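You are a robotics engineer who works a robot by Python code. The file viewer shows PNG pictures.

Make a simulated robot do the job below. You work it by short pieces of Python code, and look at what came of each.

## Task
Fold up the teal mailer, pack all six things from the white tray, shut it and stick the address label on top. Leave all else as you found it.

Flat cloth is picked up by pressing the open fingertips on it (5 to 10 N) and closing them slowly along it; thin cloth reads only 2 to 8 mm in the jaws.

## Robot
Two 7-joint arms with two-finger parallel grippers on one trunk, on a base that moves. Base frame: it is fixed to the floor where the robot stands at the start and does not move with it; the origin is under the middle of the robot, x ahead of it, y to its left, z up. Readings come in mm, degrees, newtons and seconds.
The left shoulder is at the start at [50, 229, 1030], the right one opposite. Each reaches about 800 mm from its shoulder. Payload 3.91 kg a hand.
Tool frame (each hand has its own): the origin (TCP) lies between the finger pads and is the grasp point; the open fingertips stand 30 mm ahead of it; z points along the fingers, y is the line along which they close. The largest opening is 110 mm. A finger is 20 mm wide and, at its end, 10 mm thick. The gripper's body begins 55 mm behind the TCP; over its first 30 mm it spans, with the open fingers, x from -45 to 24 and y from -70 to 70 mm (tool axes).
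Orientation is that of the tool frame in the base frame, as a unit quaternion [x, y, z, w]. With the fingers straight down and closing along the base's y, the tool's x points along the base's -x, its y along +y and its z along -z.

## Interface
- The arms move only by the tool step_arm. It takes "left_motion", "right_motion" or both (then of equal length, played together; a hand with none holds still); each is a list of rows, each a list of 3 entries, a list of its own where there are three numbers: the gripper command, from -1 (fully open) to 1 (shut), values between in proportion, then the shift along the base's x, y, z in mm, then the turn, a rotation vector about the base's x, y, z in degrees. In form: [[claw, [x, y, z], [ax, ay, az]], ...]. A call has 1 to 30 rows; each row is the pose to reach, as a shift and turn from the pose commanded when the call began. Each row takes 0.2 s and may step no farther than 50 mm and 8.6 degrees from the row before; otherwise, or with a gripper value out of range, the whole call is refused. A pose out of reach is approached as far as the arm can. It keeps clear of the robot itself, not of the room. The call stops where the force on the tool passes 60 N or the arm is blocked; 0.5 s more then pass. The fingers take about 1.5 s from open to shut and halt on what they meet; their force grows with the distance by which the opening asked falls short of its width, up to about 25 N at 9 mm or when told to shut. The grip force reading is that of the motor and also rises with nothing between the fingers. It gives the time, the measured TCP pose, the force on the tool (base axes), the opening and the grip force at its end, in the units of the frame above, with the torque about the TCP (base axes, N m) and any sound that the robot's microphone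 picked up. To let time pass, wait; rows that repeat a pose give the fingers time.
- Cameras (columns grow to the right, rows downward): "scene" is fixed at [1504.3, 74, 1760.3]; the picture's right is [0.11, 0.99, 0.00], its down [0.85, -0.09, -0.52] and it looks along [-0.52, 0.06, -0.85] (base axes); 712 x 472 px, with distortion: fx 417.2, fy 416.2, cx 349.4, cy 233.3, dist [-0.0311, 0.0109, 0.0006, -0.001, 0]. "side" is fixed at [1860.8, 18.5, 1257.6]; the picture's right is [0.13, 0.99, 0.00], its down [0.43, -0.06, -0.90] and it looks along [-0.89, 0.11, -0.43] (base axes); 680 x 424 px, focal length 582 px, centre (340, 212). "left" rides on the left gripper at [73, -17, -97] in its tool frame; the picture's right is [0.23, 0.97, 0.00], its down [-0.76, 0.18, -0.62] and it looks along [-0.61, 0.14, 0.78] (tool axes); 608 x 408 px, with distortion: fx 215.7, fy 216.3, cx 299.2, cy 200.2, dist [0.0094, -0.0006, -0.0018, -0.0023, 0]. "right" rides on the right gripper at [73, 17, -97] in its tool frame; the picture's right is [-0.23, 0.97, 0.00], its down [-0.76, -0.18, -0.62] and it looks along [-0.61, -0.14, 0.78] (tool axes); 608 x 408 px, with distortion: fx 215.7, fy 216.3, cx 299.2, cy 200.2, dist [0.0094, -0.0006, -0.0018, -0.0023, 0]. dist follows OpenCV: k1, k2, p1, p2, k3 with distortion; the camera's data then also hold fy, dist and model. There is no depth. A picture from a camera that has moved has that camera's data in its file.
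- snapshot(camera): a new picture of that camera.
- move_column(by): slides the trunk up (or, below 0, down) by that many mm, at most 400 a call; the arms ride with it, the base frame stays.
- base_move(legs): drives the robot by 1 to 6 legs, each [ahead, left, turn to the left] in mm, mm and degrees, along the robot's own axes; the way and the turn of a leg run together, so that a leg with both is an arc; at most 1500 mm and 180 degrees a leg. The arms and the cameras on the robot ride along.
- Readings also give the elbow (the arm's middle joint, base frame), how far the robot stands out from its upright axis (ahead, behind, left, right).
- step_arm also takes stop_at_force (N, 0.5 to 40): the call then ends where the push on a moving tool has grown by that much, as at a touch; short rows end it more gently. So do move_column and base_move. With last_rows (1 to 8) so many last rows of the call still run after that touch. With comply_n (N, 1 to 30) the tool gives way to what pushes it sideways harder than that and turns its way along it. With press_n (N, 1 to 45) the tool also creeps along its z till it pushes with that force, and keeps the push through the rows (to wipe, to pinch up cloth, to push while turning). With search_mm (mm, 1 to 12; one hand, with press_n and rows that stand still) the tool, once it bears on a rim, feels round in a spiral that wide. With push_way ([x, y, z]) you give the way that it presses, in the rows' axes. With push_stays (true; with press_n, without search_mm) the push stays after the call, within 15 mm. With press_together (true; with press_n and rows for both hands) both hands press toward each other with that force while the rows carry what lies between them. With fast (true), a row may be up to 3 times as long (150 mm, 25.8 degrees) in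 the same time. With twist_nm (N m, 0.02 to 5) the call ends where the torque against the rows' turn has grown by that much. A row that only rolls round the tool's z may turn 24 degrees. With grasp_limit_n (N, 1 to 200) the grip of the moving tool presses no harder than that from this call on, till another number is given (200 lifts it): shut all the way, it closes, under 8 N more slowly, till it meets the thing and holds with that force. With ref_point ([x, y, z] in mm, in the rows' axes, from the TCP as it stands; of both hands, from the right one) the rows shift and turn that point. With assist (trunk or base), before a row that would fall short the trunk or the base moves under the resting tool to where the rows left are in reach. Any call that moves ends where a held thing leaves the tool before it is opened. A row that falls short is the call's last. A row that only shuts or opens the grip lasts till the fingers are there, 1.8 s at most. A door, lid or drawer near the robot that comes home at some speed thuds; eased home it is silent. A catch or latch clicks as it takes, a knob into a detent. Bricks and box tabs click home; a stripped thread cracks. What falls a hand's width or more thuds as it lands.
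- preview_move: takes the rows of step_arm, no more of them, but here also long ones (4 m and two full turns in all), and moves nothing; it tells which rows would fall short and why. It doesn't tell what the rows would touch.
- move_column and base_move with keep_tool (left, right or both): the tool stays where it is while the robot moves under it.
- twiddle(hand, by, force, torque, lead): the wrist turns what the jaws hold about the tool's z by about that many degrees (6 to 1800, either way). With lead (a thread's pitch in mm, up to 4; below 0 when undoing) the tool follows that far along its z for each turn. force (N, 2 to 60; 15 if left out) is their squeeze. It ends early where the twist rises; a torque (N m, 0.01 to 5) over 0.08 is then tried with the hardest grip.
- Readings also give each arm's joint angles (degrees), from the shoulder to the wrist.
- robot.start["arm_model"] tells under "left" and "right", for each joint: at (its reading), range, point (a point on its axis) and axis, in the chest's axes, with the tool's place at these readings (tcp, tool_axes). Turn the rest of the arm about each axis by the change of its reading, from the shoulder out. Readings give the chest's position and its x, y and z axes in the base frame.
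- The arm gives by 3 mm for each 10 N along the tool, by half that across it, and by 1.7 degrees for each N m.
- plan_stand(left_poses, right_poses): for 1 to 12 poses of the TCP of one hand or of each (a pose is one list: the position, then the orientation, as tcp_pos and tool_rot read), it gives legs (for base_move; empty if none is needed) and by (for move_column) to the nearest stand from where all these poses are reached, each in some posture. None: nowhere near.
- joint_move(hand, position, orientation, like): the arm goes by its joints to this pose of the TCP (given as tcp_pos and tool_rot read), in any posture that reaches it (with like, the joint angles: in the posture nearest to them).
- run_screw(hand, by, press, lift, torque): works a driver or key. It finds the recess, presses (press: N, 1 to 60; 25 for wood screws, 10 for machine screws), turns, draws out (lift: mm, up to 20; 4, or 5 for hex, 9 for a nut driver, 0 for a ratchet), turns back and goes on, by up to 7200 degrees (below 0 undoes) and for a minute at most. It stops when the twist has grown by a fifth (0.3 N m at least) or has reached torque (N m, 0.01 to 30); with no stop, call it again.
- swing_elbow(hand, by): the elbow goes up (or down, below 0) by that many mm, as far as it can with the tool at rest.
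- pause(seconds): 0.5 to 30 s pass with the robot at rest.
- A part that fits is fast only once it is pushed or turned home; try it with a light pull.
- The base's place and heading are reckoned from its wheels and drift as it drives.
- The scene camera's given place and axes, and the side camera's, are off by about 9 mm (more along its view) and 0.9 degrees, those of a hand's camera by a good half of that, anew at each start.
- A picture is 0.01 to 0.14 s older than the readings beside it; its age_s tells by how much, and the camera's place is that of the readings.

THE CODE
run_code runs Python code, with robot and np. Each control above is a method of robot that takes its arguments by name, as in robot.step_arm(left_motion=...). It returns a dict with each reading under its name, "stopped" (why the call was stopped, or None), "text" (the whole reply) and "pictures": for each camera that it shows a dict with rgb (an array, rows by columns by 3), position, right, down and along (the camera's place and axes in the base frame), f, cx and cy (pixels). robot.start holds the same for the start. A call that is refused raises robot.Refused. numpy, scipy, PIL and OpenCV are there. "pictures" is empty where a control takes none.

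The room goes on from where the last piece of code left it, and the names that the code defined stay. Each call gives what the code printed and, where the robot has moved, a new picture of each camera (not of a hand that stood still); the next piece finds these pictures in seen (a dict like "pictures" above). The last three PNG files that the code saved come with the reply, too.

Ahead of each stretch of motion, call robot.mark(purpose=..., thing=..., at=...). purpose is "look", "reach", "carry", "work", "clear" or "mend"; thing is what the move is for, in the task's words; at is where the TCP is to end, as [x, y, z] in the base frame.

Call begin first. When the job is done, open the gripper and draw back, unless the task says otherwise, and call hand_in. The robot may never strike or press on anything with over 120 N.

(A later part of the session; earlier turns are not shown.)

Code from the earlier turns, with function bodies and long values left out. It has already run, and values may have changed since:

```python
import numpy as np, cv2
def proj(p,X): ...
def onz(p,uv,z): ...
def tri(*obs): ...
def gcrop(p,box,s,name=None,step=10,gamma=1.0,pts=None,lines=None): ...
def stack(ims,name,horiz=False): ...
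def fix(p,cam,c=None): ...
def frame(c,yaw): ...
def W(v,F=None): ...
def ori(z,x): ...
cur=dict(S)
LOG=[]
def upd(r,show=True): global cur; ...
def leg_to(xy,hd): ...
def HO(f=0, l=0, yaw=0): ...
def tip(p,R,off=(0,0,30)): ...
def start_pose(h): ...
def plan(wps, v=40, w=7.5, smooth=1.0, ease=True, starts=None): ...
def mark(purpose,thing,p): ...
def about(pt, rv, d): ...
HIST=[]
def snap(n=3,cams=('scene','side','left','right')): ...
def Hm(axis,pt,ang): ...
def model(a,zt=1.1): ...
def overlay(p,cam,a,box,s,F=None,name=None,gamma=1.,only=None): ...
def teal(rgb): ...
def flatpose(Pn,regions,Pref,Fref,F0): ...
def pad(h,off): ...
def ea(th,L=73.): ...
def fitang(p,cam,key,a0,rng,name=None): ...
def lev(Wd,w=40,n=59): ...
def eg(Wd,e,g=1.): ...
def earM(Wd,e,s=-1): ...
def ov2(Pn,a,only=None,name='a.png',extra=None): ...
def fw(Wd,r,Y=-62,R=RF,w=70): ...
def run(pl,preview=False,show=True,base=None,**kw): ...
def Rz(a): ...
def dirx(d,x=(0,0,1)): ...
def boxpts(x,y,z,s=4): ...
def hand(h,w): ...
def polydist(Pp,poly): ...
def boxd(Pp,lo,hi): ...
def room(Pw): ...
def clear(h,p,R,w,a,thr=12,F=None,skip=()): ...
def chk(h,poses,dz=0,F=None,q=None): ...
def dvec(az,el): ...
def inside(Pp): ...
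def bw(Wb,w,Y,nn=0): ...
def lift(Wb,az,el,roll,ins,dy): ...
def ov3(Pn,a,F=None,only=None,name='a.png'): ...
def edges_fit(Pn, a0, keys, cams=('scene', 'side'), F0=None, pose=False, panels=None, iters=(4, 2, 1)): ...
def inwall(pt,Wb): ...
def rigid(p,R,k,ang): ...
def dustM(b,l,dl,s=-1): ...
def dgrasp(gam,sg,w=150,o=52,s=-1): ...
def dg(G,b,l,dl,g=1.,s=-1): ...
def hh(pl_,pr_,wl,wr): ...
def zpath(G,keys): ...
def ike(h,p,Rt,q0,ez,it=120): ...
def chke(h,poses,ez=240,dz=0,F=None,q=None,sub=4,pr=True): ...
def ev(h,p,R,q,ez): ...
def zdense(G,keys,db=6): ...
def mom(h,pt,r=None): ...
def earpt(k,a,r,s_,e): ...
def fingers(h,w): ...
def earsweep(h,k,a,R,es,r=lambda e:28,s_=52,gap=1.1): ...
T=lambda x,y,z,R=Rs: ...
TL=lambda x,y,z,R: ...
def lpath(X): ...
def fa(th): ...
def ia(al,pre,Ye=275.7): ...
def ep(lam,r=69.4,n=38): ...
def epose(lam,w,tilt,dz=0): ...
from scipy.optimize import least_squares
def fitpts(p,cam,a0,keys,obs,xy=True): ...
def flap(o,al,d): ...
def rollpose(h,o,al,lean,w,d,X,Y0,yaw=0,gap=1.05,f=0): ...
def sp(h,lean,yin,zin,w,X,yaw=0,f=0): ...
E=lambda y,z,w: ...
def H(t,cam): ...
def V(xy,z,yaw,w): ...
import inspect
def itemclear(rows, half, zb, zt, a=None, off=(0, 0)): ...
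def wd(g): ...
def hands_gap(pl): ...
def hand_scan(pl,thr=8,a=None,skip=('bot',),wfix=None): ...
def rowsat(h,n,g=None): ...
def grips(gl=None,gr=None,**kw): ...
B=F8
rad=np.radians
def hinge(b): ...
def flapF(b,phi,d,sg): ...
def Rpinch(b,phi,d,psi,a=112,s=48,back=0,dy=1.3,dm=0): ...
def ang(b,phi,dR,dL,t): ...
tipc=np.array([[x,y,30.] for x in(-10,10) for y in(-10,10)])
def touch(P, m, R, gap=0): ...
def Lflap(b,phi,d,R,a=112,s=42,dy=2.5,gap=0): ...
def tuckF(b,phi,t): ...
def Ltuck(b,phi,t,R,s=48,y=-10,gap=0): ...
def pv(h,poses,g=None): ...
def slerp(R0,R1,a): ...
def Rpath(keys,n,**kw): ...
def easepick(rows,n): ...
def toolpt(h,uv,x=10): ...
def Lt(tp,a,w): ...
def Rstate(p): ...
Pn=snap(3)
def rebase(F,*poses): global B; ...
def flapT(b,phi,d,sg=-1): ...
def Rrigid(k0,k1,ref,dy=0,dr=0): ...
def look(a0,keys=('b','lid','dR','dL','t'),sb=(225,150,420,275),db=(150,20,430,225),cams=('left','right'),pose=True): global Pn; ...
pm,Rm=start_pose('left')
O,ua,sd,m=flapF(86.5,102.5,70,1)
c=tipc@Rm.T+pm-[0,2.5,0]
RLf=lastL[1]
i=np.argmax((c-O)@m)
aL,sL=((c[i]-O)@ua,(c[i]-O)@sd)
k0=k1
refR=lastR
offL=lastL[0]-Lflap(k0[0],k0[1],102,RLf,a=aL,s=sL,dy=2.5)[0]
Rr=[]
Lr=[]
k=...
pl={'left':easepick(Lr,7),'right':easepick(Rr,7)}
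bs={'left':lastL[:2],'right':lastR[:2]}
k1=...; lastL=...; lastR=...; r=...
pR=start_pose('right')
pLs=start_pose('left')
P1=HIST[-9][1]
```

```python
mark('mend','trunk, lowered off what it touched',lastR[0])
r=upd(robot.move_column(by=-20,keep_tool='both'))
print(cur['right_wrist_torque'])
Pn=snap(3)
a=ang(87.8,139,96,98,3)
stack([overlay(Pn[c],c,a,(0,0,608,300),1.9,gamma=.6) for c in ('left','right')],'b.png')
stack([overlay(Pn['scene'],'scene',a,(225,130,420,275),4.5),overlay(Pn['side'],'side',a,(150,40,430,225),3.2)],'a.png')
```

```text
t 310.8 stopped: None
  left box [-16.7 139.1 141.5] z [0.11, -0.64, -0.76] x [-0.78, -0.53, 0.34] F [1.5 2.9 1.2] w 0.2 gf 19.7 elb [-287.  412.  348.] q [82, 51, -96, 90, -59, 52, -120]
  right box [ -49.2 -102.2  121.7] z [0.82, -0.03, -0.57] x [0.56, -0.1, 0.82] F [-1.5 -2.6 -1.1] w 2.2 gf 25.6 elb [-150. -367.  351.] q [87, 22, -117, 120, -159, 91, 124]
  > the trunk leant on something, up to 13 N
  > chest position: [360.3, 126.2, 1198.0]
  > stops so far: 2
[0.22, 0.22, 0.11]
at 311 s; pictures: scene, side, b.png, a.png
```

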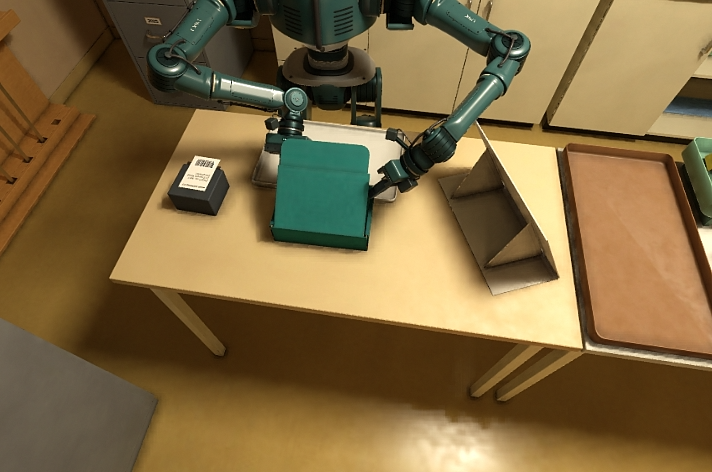

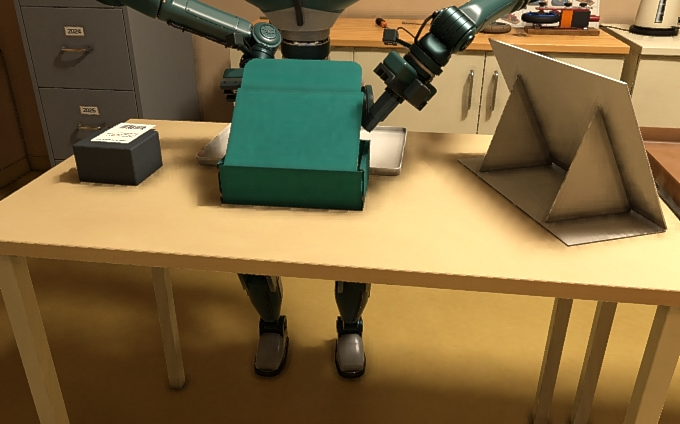

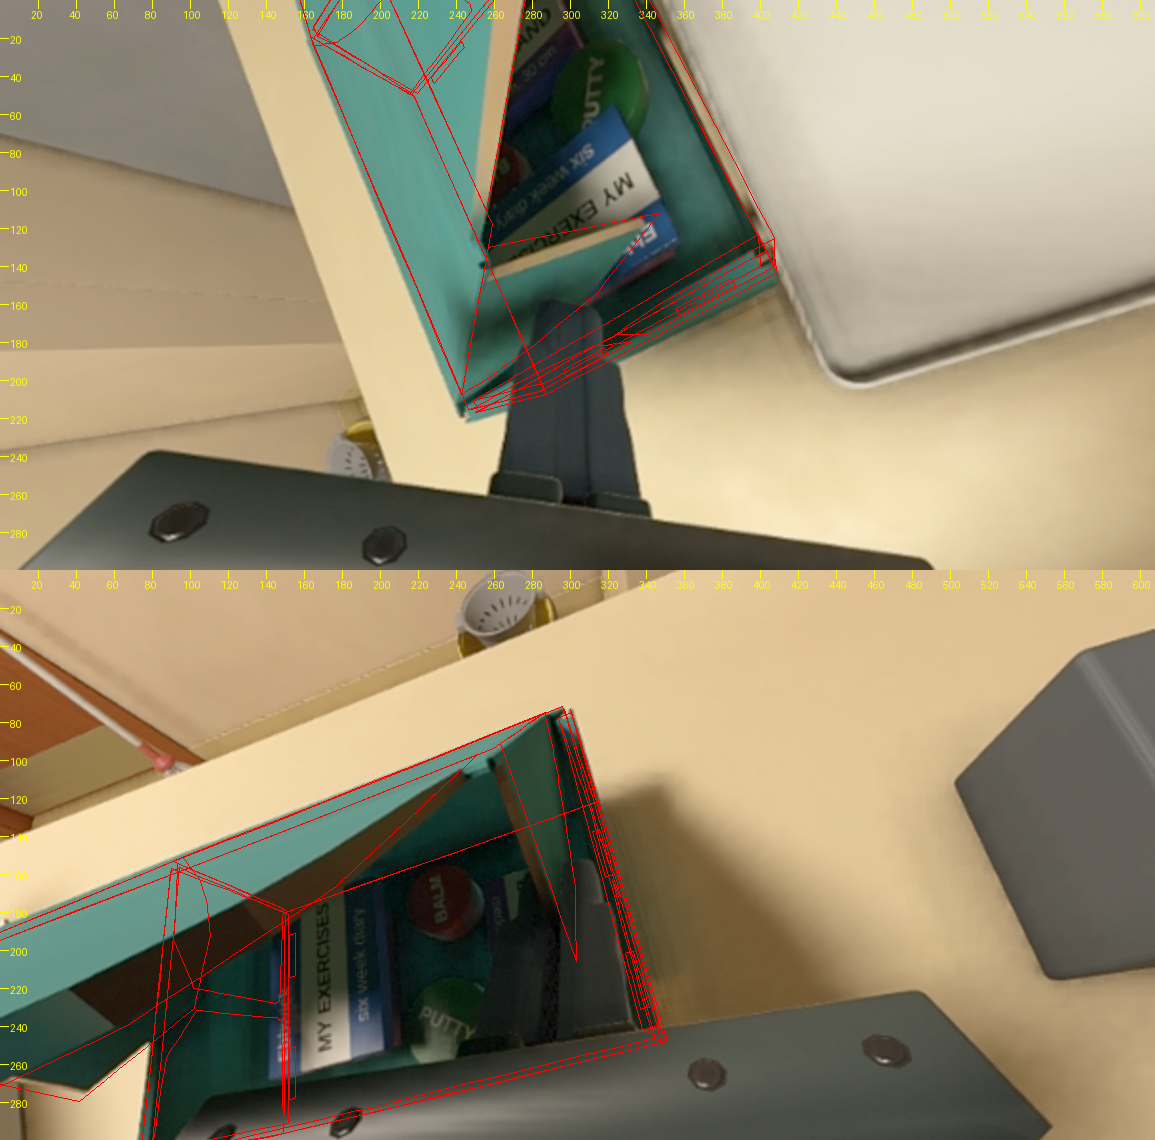

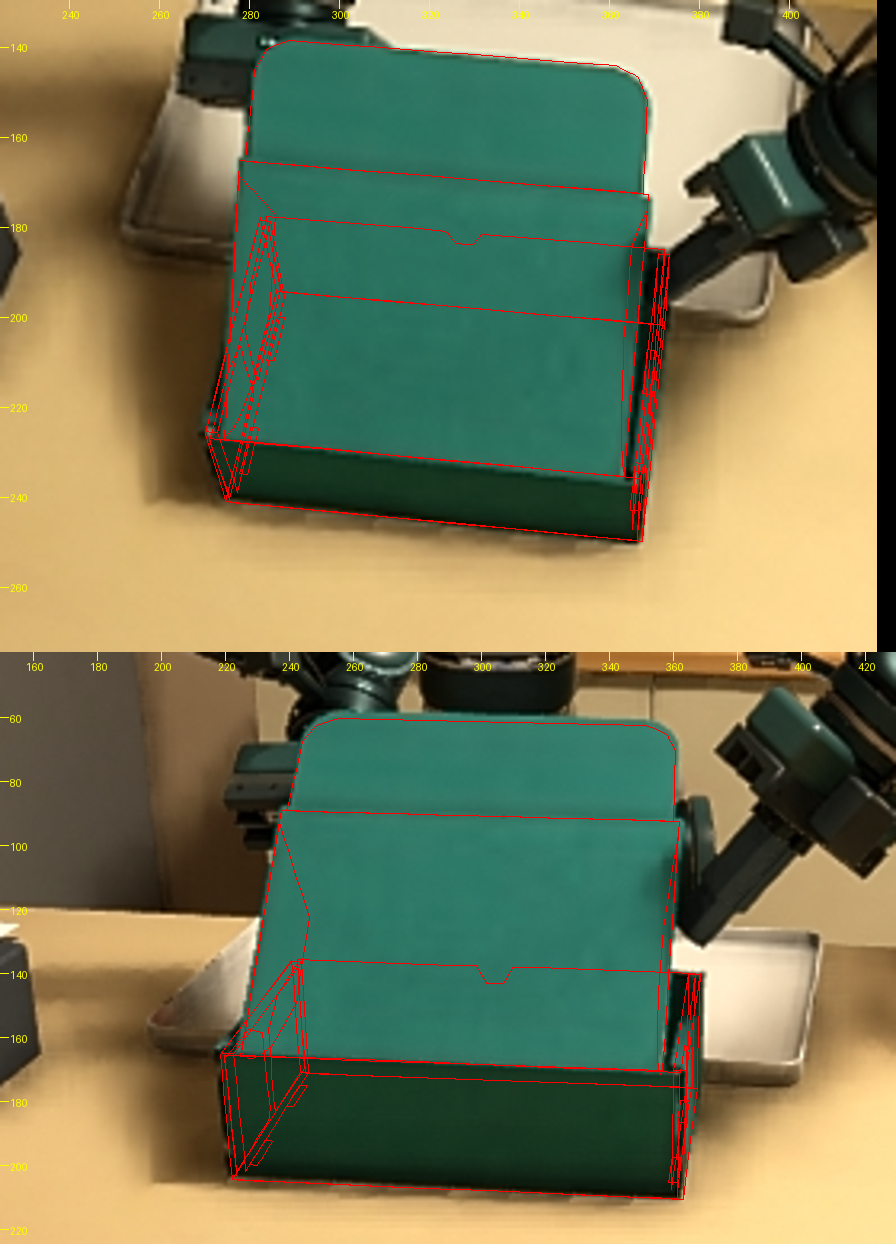

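```python
(lastL,lastR)=rebase(frame(W([0,0.8,0]),B['yaw']-1.0),lastL,lastR)
RLf=lastL[1];RT=HO(10,0,0)
def Ltk(b,phi,t,sp,y=-8,R=None,gap=0):
    R=RT if R is None else R;O,w,m=tuckF(b,phi,t);c=tipc@R.T
    e=c[np.argsort(-c[:,0])[:2]].mean(0)  # the fingertip's far edge
    p=O+sp*w-e;p[1]=y;p=p+m*(-1.05-gap-((c+p-O)@m).max())
    return p,R,1.
def Lt2(tp,a): R=slerp(RLf,RT,a);return (tip(tp,R),R,1.)
A=ang(87.6,139,96,88,3)
Lw=[Lt2((-16,140,126),0.02),Lt2((-42,146,195),.3),Lt2((-62,105,236),.62),Lt2((-66,20,232),.93),Ltk(87.6,139,3,45,gap=9),Ltk(87.6,139,12,44)]
pl=plan({'left':Lw},v=[24,40,40,40,28,14],starts={'left':lastL[:2]})
for i,(p,R,g) in enumerate(pl['left']): print(i,p.round(),clear('left',p-[0,4,0],R,0,A,thr=10),hh((p,R),lastR[:2],0,3))
chke('left',pl['left'][::3]+pl['left'][-1:],ez=360)
r=run(pl,preview=True,base={'left':lastL[:2]})
def Rhold(x,y,z,yaw=36,pit=24):
    zt=np.array([np.cos(rad(pit))*np.cos(rad(yaw)),np.cos(rad(pit))*np.sin(rad(yaw)),-np.sin(rad(pit))]);R=ori(zt,[0,0,1])
    c=tipc@R.T;low=c[np.argsort(c[:,2])[:2]];k=low[np.argmax(low[:,1])]
    return np.array([x,y,z])-k,R,1.
h=Rhold(8,-120,76.2)
for phi,t in((139,12),(143,50),(148,85),(152,105),(163,100)):
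    Lp=Ltk(88,phi,t,37);print(phi,t,Lp[0].round(),clear('right',*h[:2],0,ang(88,phi,87.5,87.5,t),thr=9),hh(Lp[:2],h[:2],0,0))
chke('right',[lastR,h],ez=350)
```

```text
0 [-19. 147. 144.] [('fp', 'dL', 4.9), ('fm', 'dL', 0.0)] 176.9
1 [-25. 156. 164.] [] 181.5
2 [-34. 159. 191.] [] 181.7
3 [-44. 155. 216.] [] 178.2
4 [-52. 143. 237.] [] 170.4
5 [-59. 126. 252.] [] 157.5
6 [-64. 102. 261.] [] 138.6
7 [-68.  72. 263.] [] 112.8
8 [-69.  39. 261.] [] 84.3
9 [-71.  11. 256.] [] 60.2
10 [-74.  -4. 248.] [('fp', 't', 3.7), ('fm', 't', 3.7)] 43.7
11 [-79.  -8. 241.] [('fp', 't', 0.0), ('fm', 't', 0.0)] 35.3
12 [-82.  -8. 237.] [('fp', 't', 0.0), ('fm', 't', 0.0)] 33.0
[-19, 147, 144] q [86, 52, -100, 90, -56, 52, -122]  err 0.0 reach 461 elbO [-381, 443, 360] {'stand': 78}
[-44, 155, 216] q [84, 54, -81, 98, -74, 73, -114]  err 0.0 reach 430 elbO [-390, 450, 360] {}
[-64, 102, 261] q [84, 42, -70, 105, -87, 91, -109]  err 0.0 reach 404 elbO [-345, 408, 360] {}
[-71, 11, 256] q [85, 23, -72, 103, -100, 102, -106]  err 0.0 reach 413 elbO [-290, 316, 360] {}
[-82, -8, 237] q [86, 20, -77, 104, -101, 100, -104]  err 0.0 reach 407 elbO [-285, 302, 360] {}
[-82, -8, 237] q [86, 20, -77, 104, -101, 100, -104]  err 0.0 reach 407 elbO [-285, 302, 360] {}
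13 every row is in reach
139 12 [-76.  -8. 234.] [('fp', 'oR', 4.6), ('fp', 'sR', 5.2), ('fm', 'oR', 2.1), ('fm', 'sR', 1.1), ('fm', 'iR', 3.2), ('fm', 'dR', 1.9)] 116.5
143 50 [-93.  -8. 188.] [('fp', 'oR', 4.6), ('fp', 'sR', 5.2), ('fm', 'oR', 2.1), ('fm', 'sR', 1.1), ('fm', 'iR', 3.2), ('fm', 'dR', 2.1)] 101.0
148 85 [-88.  -8. 156.] [('fp', 'oR', 4.6), ('fp', 'sR', 5.2), ('fm', 'oR', 2.1), ('fm', 'sR', 1.1), ('fm', 'iR', 3.2), ('fm', 'dR', 2.3)] 82.6
152 105 [-79.  -8. 140.] [('fp', 'oR', 4.6), ('fp', 'sR', 5.2), ('fm', 'oR', 2.1), ('fm', 'sR', 1.1), ('fm', 'iR', 3.2), ('fm', 'dR', 2.5)] 72.8
163 100 [-87.  -8. 112.] [('fp', 'oR', 4.6), ('fp', 'sR', 5.2), ('fm', 'lid', 4.2), ('fm', 'oR', 2.1), ('fm', 'sR', 1.1), ('fm', 'iR', 3.2), ('fm', 'dR', 3.1)] 56.3
[-46, -104, 120] q [86, 22, -118, 119, -160, 91, 123]  err 0.0 reach 343 elbO [-267, -342, 350] {}
[-5, -142, 98] q [86, 45, -127, 115, -204, 41, 115] !! err 0.0 reach 364 elbO [-328, -454, 350] {}
at 311 s; pictures: scene, side
```

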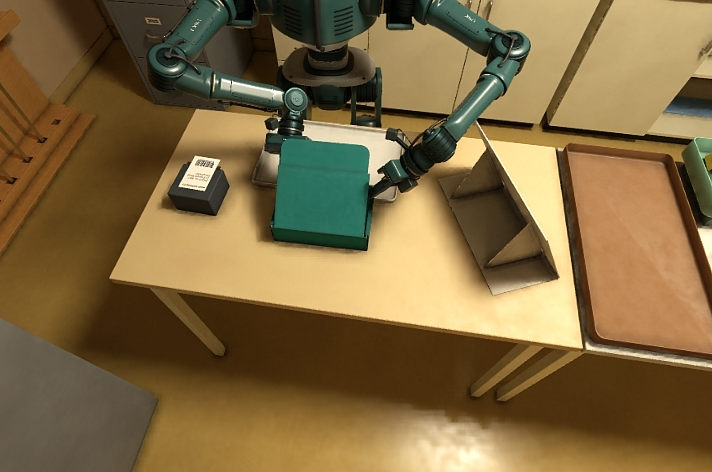

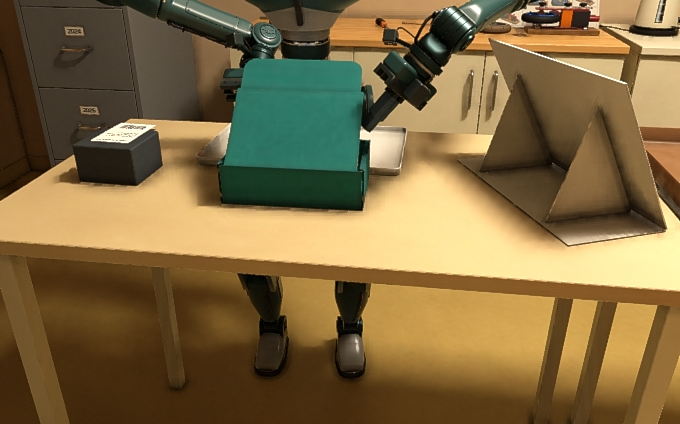

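```python
Lw=[Lt2((-15,141,123),0.02),Lt2((-42,146,195),.3),Lt2((-62,105,236),.62),Lt2((-66,20,232),.93),Ltk(87.6,139,3,43,gap=9,y=0),Ltk(87.6,139,11,42,y=0)]
pl=plan({'left':Lw},v=[20,40,40,40,28,14],starts={'left':lastL[:2]})
mark('reach','tuck flap of the mailer',pl['left'][-1][0])
r=run(pl,base={'left':lastL[:2]});lastL=pl['left'][-1];print(lastL[0],cur['right_wrist_torque'])
def Rhold(x,yin,z,f=15,l=20):
    zt=HO(f,l,180)[:,2];xt=np.cross([0,1,0],zt);xt*=np.sign(xt[0])/np.linalg.norm(xt);R=np.c_[xt,np.cross(zt,xt),zt]
    c=tipc@R.T;rear=c[np.argsort(c[:,0])[:2]];rear=rear[np.argsort(rear[:,1])];k=rear[1]+(rear[0]-rear[1])*(124+yin)/(rear[1,1]-rear[0,1])
    return np.array([x,-124,z])-k,R,1.
h=Rhold(34,-117.5,76.2)
for phi,t in((136,15),(139,12),(148,85),(152,105),(163,100)):
    Lp=Ltk(88,phi,t,37,y=0);print(phi,t,clear('right',*h[:2],0,ang(88,phi,87.5,87.5,t),thr=14),hh(Lp[:2],h[:2],0,0))
chke('right',[lastR,h],ez=350)
Pn=snap(3)
a=ang(87.6,139,96,88,11)
stack([overlay(Pn[c],c,a,(0,0,608,300),1.9,gamma=.6) for c in ('left','right')],'b.png')
stack([overlay(Pn['scene'],'scene',a,(225,130,420,275),4.5),overlay(Pn['side'],'side',a,(150,40,430,225),3.2)],'a.png')
```

```text
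t 313.8 stopped: None
  left box [-78.3  -0.1 237.9] z [0.17, 0.0, -0.98] x [-0.98, -0.0, -0.17] F [1.5 2.1 2.3] w 0.2 gf 20.1 elb [-207.  281.  458.] q [107, 22, -100, 104, -86, 80, -103]
  right box [ -48.6 -104.6  120.4] z [0.83, -0.02, -0.56] x [0.55, -0.08, 0.83] F [-1.6 -0.9 -3.1] w 2.2 gf 25.1 elb [-140. -364.  350.] q [86, 22, -118, 120, -160, 91, 124]
  > left joints allow a turn about the tool's z of: [60.0, -280.0]
  > chest position: [361.9, 126.9, 1200.0]
  > stops so far: 2
[-79.2   0.  237.1] [0.08, -0.09, 0.14]
136 15 [('fp', 'ebR', 7.1), ('fp', 'oR', 3.1), ('fp', 'sR', 3.9), ('fp', 'iR', 9.4), ('fp', 'dR', 13.5), ('fm', 'lid', 9.7), ('fm', 'ebR', 5.6), ('fm', 'oR', 2.0), ('fm', 'sR', 1.3), ('fm', 'iR', 4.1), ('fm', 'dR', 4.1), ('rail', 'lid', 7.2), ('rail', 'dR', 7.9)] 106.0
139 12 [('fp', 'ebR', 7.1), ('fp', 'oR', 3.1), ('fp', 'sR', 3.9), ('fp', 'iR', 9.4), ('fp', 'dR', 13.5), ('fm', 'lid', 9.7), ('fm', 'ebR', 5.6), ('fm', 'oR', 2.0), ('fm', 'sR', 1.3), ('fm', 'iR', 4.1), ('fm', 'dR', 4.2), ('rail', 'lid', 13.3)] 104.0
148 85 [('fp', 'ebR', 7.1), ('fp', 'oR', 3.1), ('fp', 'sR', 3.9), ('fp', 'iR', 9.4), ('fp', 'dR', 13.8), ('fm', 'lid', 8.9), ('fm', 'ebR', 5.6), ('fm', 'oR', 2.0), ('fm', 'sR', 1.3), ('fm', 'iR', 4.1), ('fm', 'dR', 4.5)] 81.6
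152 105 [('fp', 'ebR', 7.1), ('fp', 'oR', 3.1), ('fp', 'sR', 3.9), ('fp', 'iR', 9.4), ('fp', 'dR', 13.9), ('fm', 'lid', 8.0), ('fm', 'ebR', 5.6), ('fm', 'oR', 2.0), ('fm', 'sR', 1.3), ('fm', 'iR', 4.1), ('fm', 'dR', 4.6)] 74.6
163 100 [('fp', 'ebR', 7.1), ('fp', 'oR', 3.1), ('fp', 'sR', 3.9), ('fp', 'iR', 9.4), ('fm', 'lid', 6.5), ('fm', 'ebR', 5.6), ('fm', 'oR', 2.0), ('fm', 'sR', 1.3), ('fm', 'iR', 4.1), ('fm', 'dR', 5.0)] 81.1
[-46, -104, 120] q [86, 22, -118, 119, -161, 91, 123]  err 0.0 reach 343 elbO [-266, -342, 350] {}
[37, -137, 105] q [84, 37, -100, 92, -99, 52, 59]  err 0.0 reach 453 elbO [-300, -416, 350] {}
at 314 s; pictures: scene, left, side, b.png, a.png
```

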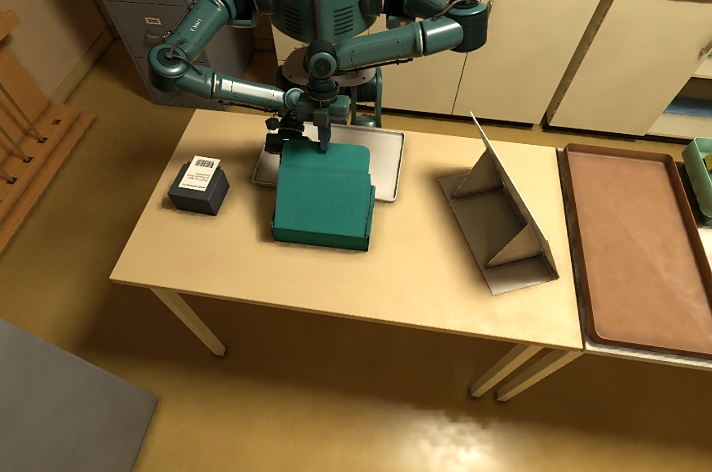

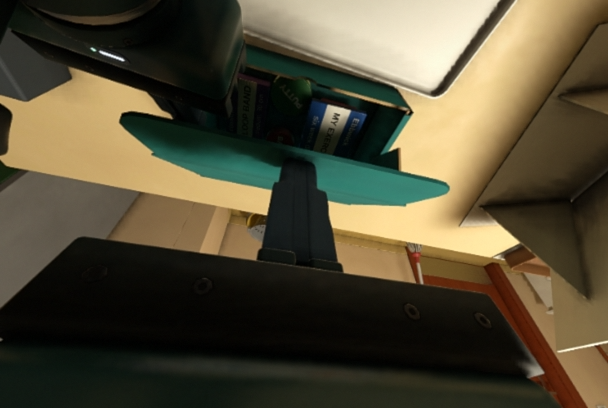

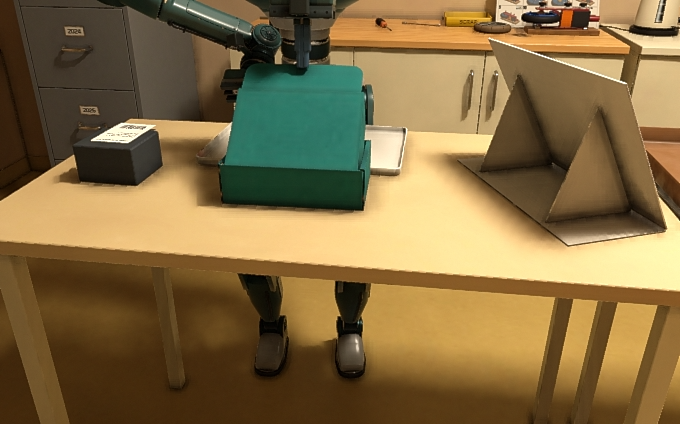

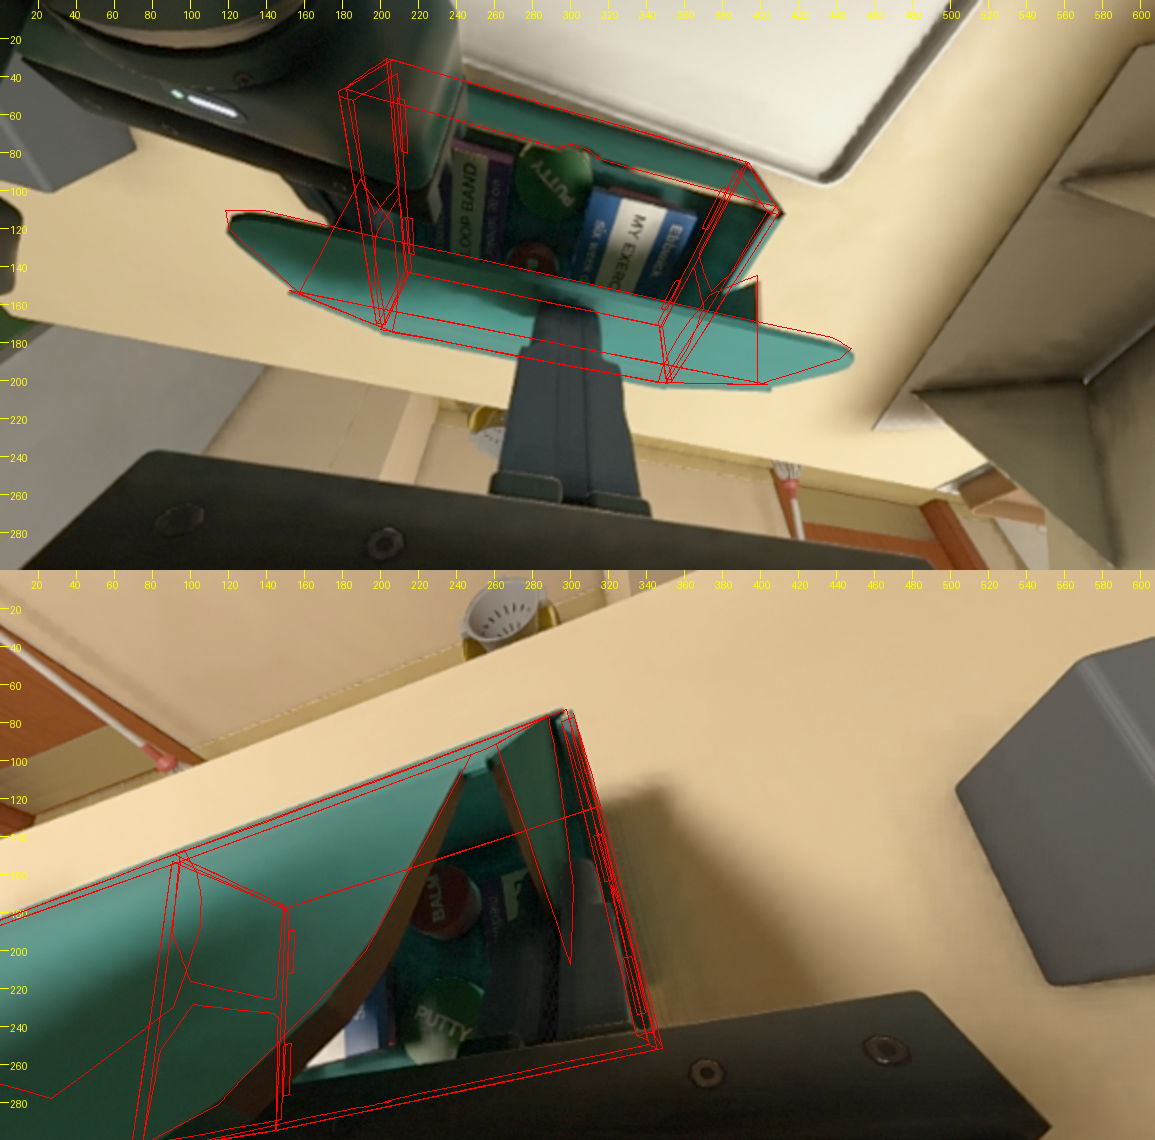

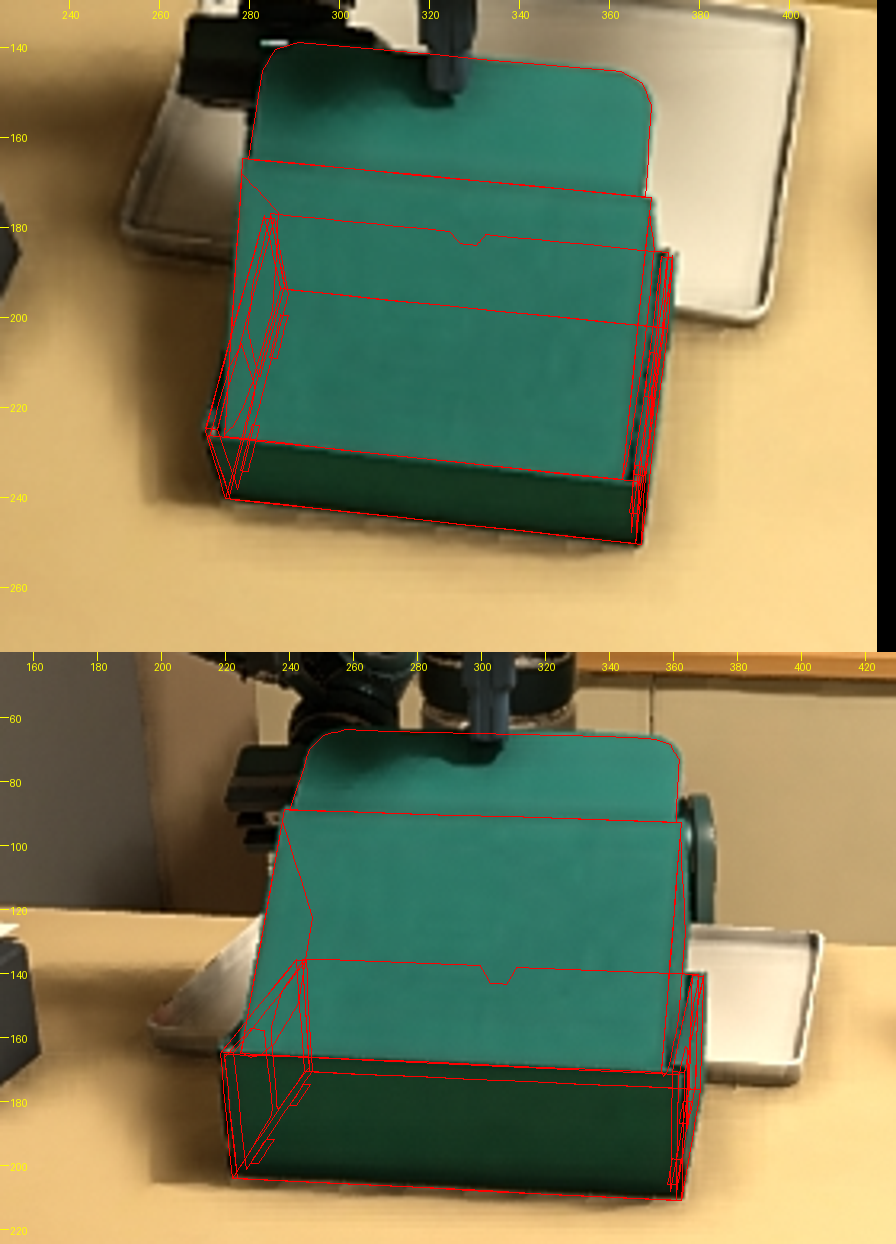

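```python
r=robot.pause(seconds=0.6);upd(r,False)
for h in('left','right'): print(h,np.array(r[h+'_force'])@B['R'],np.array(r.get(h+'_mean force',[0,0,0]))@B['R'],np.array(r[h+'_wrist_torque'])@B['R'])
print([l for l in r['text'].split('\n') if 'mean' in l or 'leant' in l])
a=ang(87.6,139,96,88,11)
print(clear('right',*start_pose('right'),3,a,thr=25,skip=('dR',)))
stack([gcrop(Pn['left'],(60,20,330,200),4,gamma=.5),gcrop(Pn['side'],(205,40,330,130),8,gamma=.6)],'a.png')
```

```text
left [2.  1.5 3.7] [2.  1.6 2.6] [ 0.1 -0.1  0. ]
right [-1.7 -1.5 -3.3] [-2.  -0.9 -3.2] [ 0.1 -0.1  0.1]
['left_mean force: [2.35, 1.04, 2.65]', 'right_mean force: [-2.18, -0.4, -3.22]']
[('fp', 'oR', 21.4), ('fp', 'sR', 19.4), ('fp', 'iR', 20.5), ('fm', 'sR', 24.5), ('fm', 'iR', 24.8), ('rail', 't', 13.6), ('cam', 't', 14.2)]
at 314 s; pictures: scene, side, a.png
```

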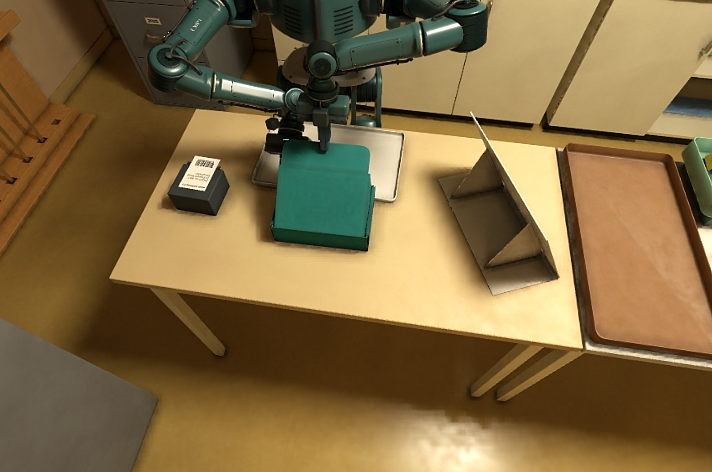

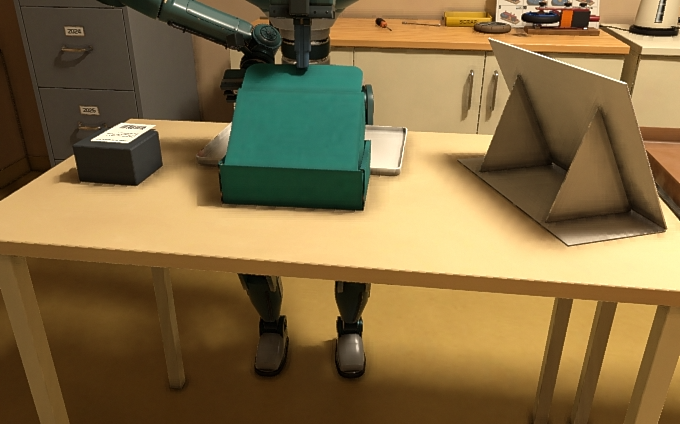

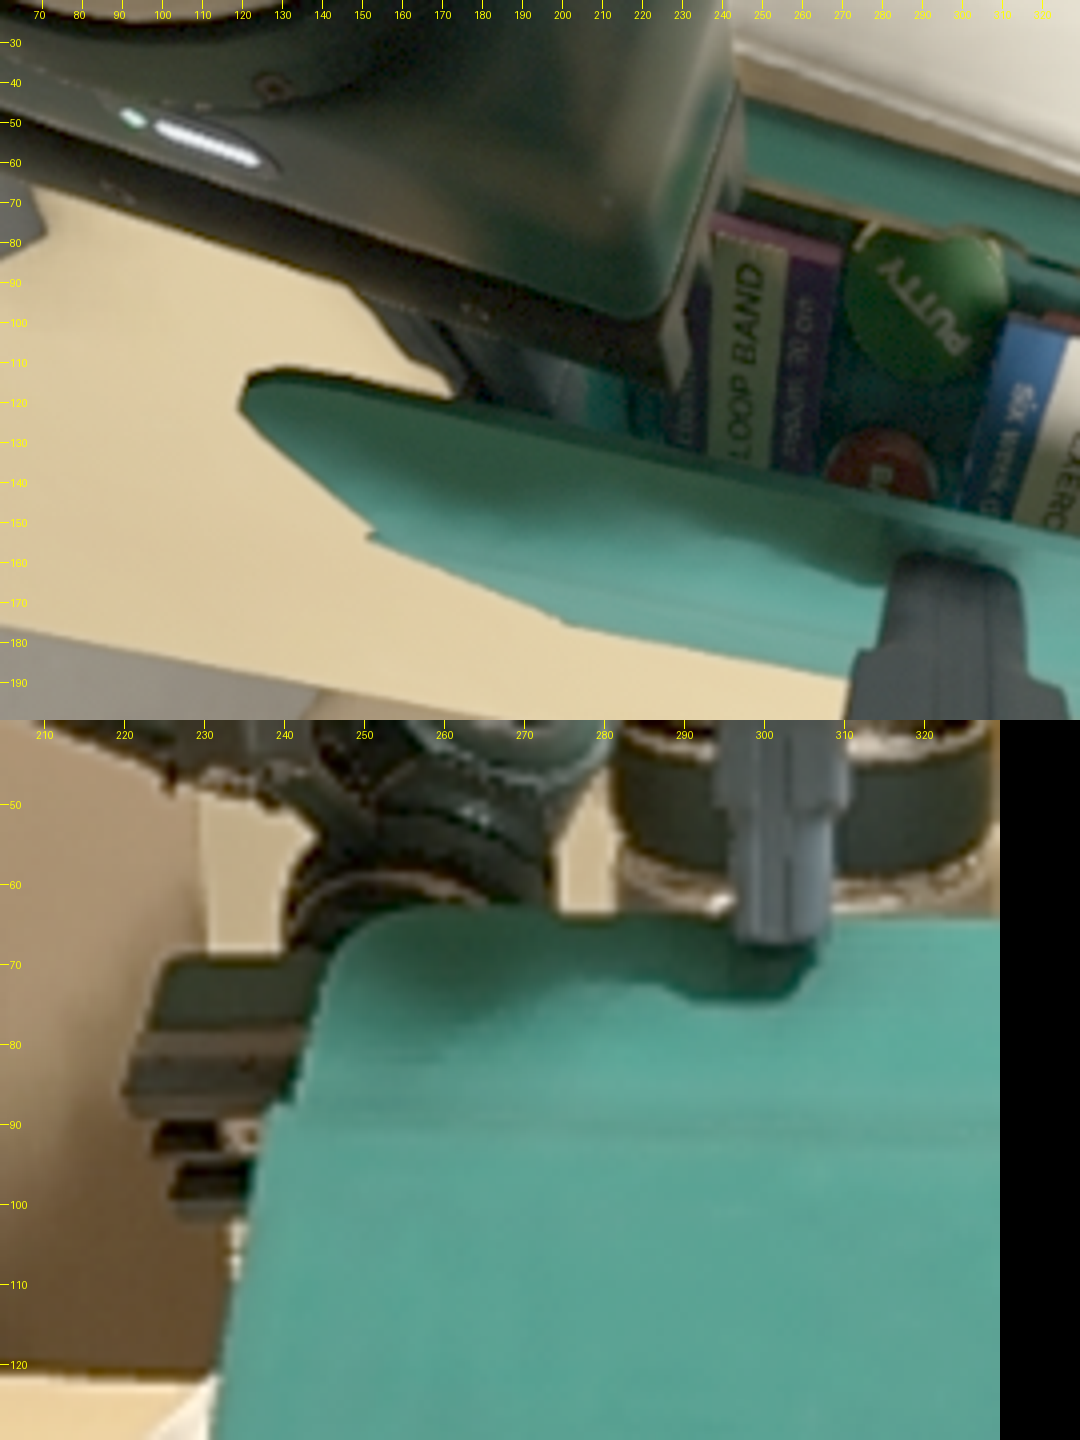

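```python
RT=HO(10,0,0)
for psi,aa,ss in((70,115,55),(66,115,54),(73,117,57)):
    g=Rpinch(87.6,140.5,88,psi,a=aa,s=ss)
    print(psi,g[0].round(),[(t,[c for c in clear('right',g[0]-[0,1.3,0],g[1],3,ang(87.6,140.5,88,86,t),thr=6,skip=('dR',))]) for t in(40,55,65,72,80)])
    print([hh(Ltk(87.6,140.5,t,42,y=y)[:2],g,0,3) for t,y in((11,0),(40,-12),(72,-25))])
    chke('right',[lastR,g],ez=365)
    run({'right':[(g[0],g[1],1.)]},preview=True,base={'right':lastR[:2]})
```

```text
70 [ -57. -112.  111.] [(40, []), (55, [('rail', 't', 3.1)]), (65, [('rail', 't', 5.5)]), (72, [('fm', 't', 5.3), ('carm', 't', 4.2)]), (80, [('fm', 't', 0.8)])]
[np.float64(67.4), np.float64(37.4), np.float64(18.6)]
[-46, -104, 120] q [89, 20, -121, 119, -159, 90, 127]  err 0.0 reach 343 elbO [-263, -334, 365] {}
[-57, -112, 111] q [90, 13, -135, 120, -172, 100, 134] !! err 0.0 reach 342 elbO [-255, -298, 365] {}
1 every row is in reach
66 [ -56. -112.  111.] [(40, []), (55, []), (65, []), (72, []), (80, [('fm', 't', 3.0)])]
[np.float64(70.6), np.float64(40.2), np.float64(20.3)]
[-46, -104, 120] q [89, 20, -121, 119, -159, 90, 127]  err 0.0 reach 343 elbO [-263, -334, 365] {}
[-56, -112, 111] q [90, 10, -138, 118, -174, 103, 138] !! err 0.0 reach 347 elbO [-253, -283, 365] {}
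1 every row is in reach
73 [ -59. -112.  112.] [(40, []), (55, [('rail', 't', 0.9)]), (65, [('carm', 't', 4.5)]), (72, [('fm', 't', 3.9), ('carm', 't', 5.2)]), (80, [('fm', 't', 0.4)])]
[np.float64(65.3), np.float64(35.8), np.float64(18.5)]
[-46, -104, 120] q [89, 20, -121, 119, -159, 90, 127]  err 0.0 reach 343 elbO [-263, -334, 365] {}
[-59, -112, 112] q [90, 15, -132, 121, -170, 98, 132] !! err 0.0 reach 337 elbO [-257, -307, 365] {}
1 every row is in reach
at 314 s; pictures: scene, side
```

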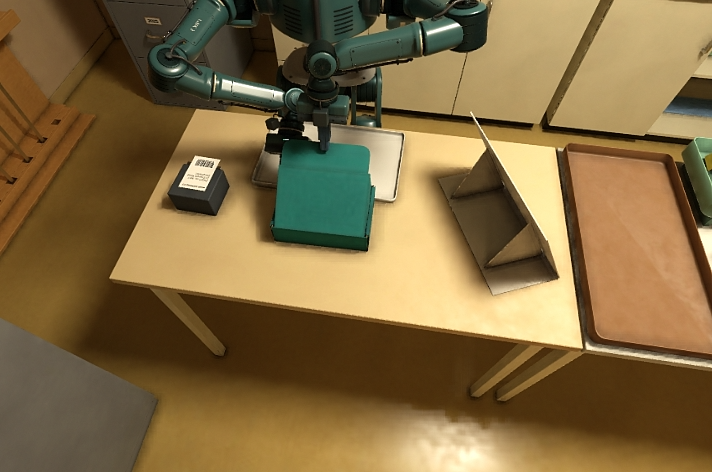

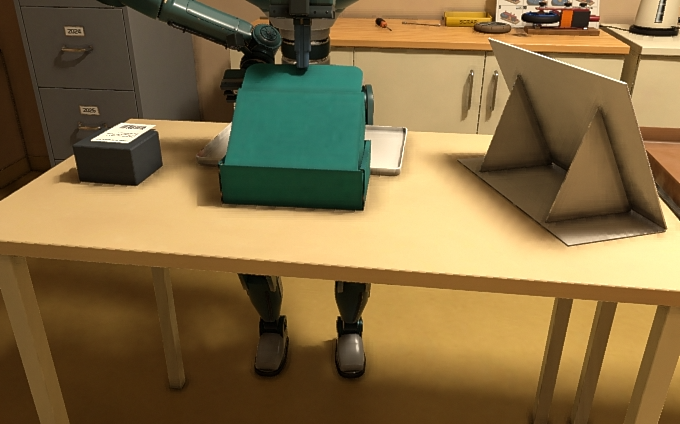

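```python
print([(i,h[0]['time'],list(h[1])) for i,h in enumerate(HIST)][-12:])
Ph=[h for h in HIST if abs(h[0]['time']-306.6)<.05][0][1]
Pn=snap(6,('scene','side'))
stack([gcrop(Pn['scene'],(160,145,240,225),10,step=10),gcrop(Pn['side'],(65,115,175,195),8,step=10,gamma=.7)],'a.png',True)
gcrop(Ph['right'],(460,20,608,220),5,'b.png',step=10,gamma=.7)
```

```text
[(65, 287.1, ['scene', 'side', 'left', 'right']), (66, 288.2, ['scene', 'side', 'left', 'right']), (67, 292.9, ['scene', 'side', 'left', 'right']), (68, 296.8, ['scene', 'side', 'left', 'right']), (69, 298.7, ['scene', 'side', 'left', 'right']), (70, 303.0, ['scene', 'side', 'left', 'right']), (71, 304.1, ['scene', 'side', 'left', 'right']), (72, 306.6, ['scene', 'side', 'left', 'right']), (73, 308.0, ['scene', 'side', 'left', 'right']), (74, 309.7, ['scene', 'side', 'left', 'right']), (75, 310.8, ['scene', 'side', 'left', 'right']), (76, 313.8, ['scene', 'side', 'left', 'right'])]
at 314 s; pictures: a.png, b.png
```

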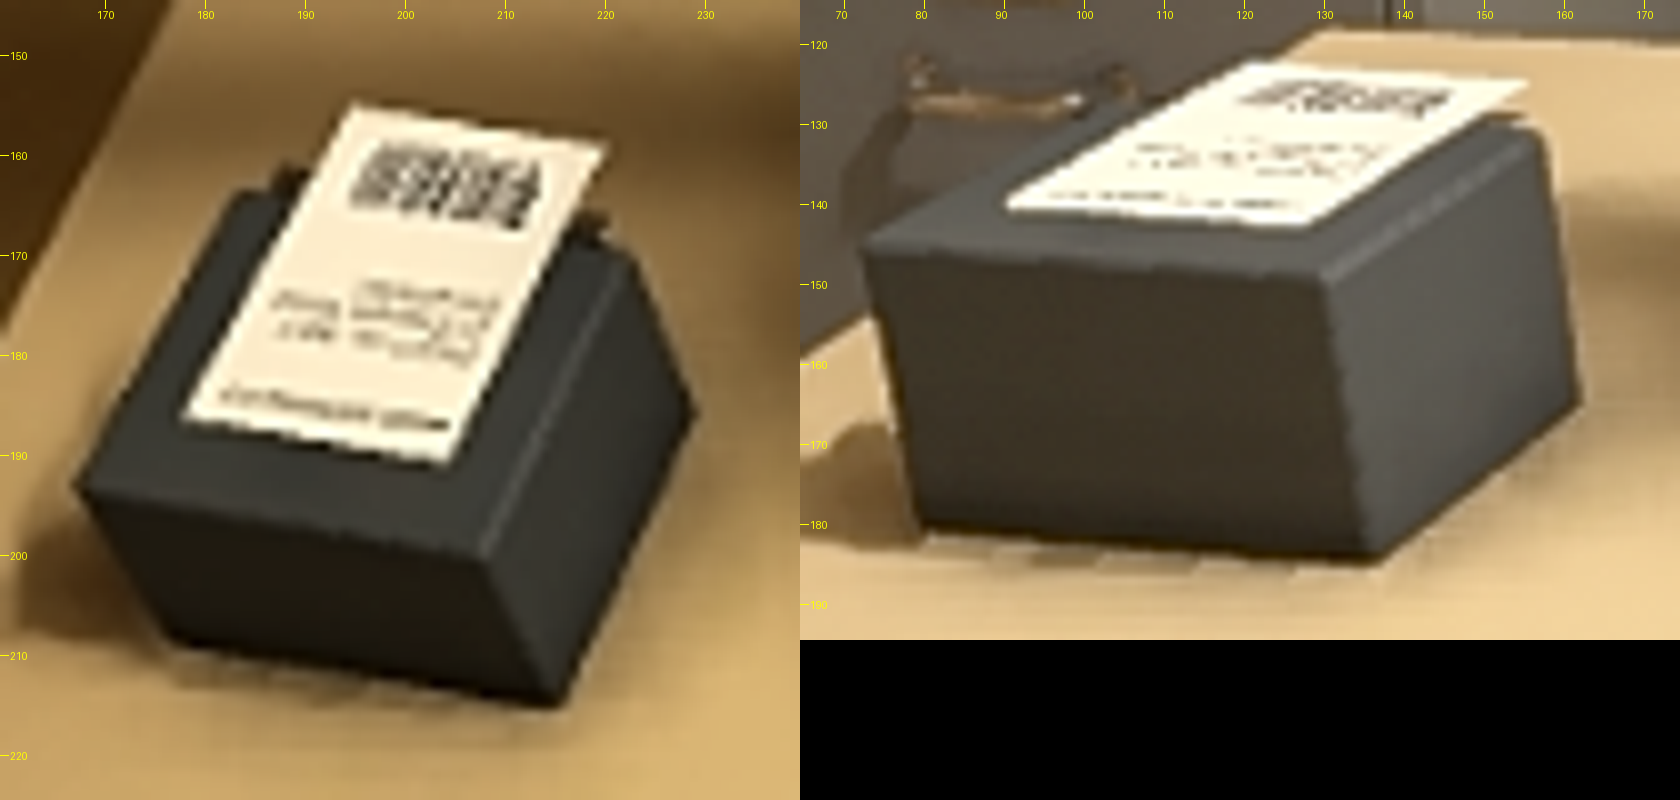

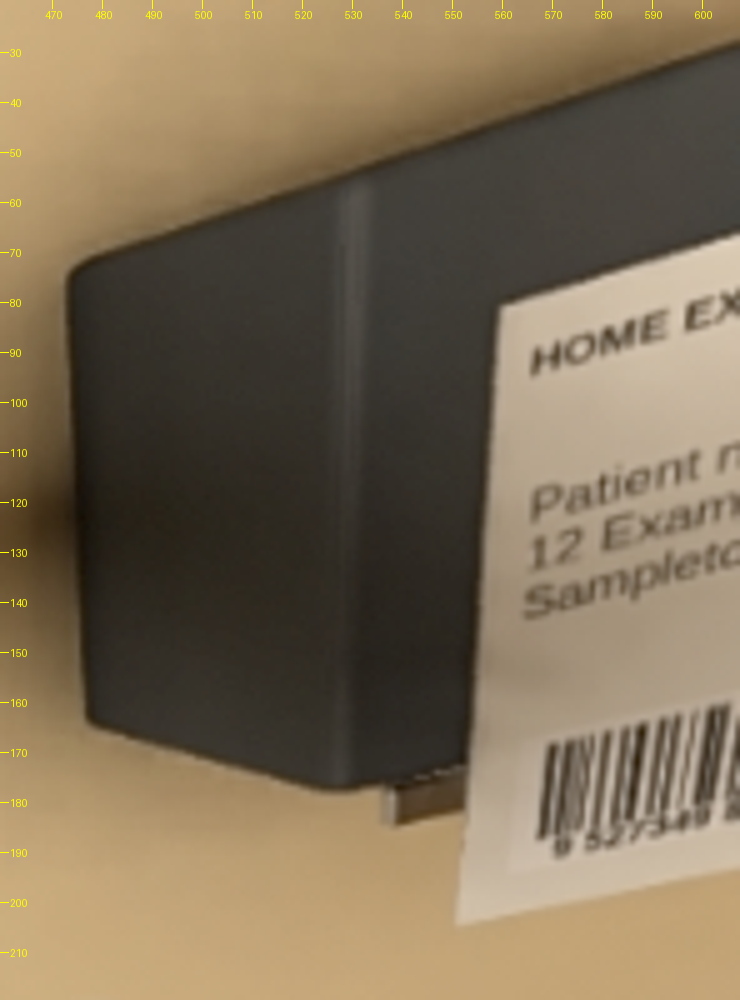

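```python
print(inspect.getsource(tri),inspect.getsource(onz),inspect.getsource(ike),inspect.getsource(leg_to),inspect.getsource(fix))
S,D,Rr_=fix(Pn['scene'],'scene'),fix(Pn['side'],'side'),fix(Ph['right'],'right')
obs={'nl':[(S,(220.3,159.0)),(D,(155.8,124.6)),(Rr_,(550.5,204.8))],'nr':[(S,(194.8,154.6)),(D,(121,122.2))],'fl':[(S,(204.5,191)),(D,(128.3,142.6)),(Rr_,(559,80.5))],'fr':[(S,(177.5,186.3)),(D,(90,140.3))]}
def tri3(o):
    r=least_squares(lambda x:np.concatenate([proj(q,W(x[None]))[0]-uv for q,uv in o]),[-100,-330,75.]);return r.x,r.fun
LC={}
for k,o in obs.items():
    x,e=tri3(o);LC[k]=x;print(k,x.round(1),e.round(1),tri3(o[:2])[0].round(1))
```

```text
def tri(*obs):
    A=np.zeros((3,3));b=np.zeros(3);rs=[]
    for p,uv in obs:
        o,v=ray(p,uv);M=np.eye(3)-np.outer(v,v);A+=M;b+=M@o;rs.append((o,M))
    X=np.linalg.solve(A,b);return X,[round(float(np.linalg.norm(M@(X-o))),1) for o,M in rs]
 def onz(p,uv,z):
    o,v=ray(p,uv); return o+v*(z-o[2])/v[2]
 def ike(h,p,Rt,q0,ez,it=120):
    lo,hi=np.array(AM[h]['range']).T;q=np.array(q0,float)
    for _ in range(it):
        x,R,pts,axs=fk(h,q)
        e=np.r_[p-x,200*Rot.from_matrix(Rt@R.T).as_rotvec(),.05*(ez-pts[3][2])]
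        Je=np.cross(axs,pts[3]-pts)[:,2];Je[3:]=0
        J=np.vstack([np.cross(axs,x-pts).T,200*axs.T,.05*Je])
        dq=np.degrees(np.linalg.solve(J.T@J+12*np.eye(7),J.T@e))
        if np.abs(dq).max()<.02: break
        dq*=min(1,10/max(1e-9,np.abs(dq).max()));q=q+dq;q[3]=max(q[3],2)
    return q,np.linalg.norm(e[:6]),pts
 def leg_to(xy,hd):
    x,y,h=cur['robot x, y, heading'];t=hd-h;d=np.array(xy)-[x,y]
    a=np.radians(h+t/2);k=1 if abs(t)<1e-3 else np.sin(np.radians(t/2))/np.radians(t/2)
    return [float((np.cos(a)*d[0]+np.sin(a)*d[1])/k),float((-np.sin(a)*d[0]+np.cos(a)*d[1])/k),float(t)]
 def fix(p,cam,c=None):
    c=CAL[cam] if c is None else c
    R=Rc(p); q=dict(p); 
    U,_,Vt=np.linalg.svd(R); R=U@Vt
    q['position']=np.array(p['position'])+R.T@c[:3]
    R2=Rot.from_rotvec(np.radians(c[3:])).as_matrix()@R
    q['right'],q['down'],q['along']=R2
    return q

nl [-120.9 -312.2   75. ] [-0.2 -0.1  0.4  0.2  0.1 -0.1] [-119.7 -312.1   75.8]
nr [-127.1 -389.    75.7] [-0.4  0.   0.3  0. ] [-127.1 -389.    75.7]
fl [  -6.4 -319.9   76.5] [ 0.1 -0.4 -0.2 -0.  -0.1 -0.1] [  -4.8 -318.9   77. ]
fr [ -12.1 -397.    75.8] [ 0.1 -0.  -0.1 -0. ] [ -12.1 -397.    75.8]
at 314 s; pictures: none, as the robot has not moved
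```

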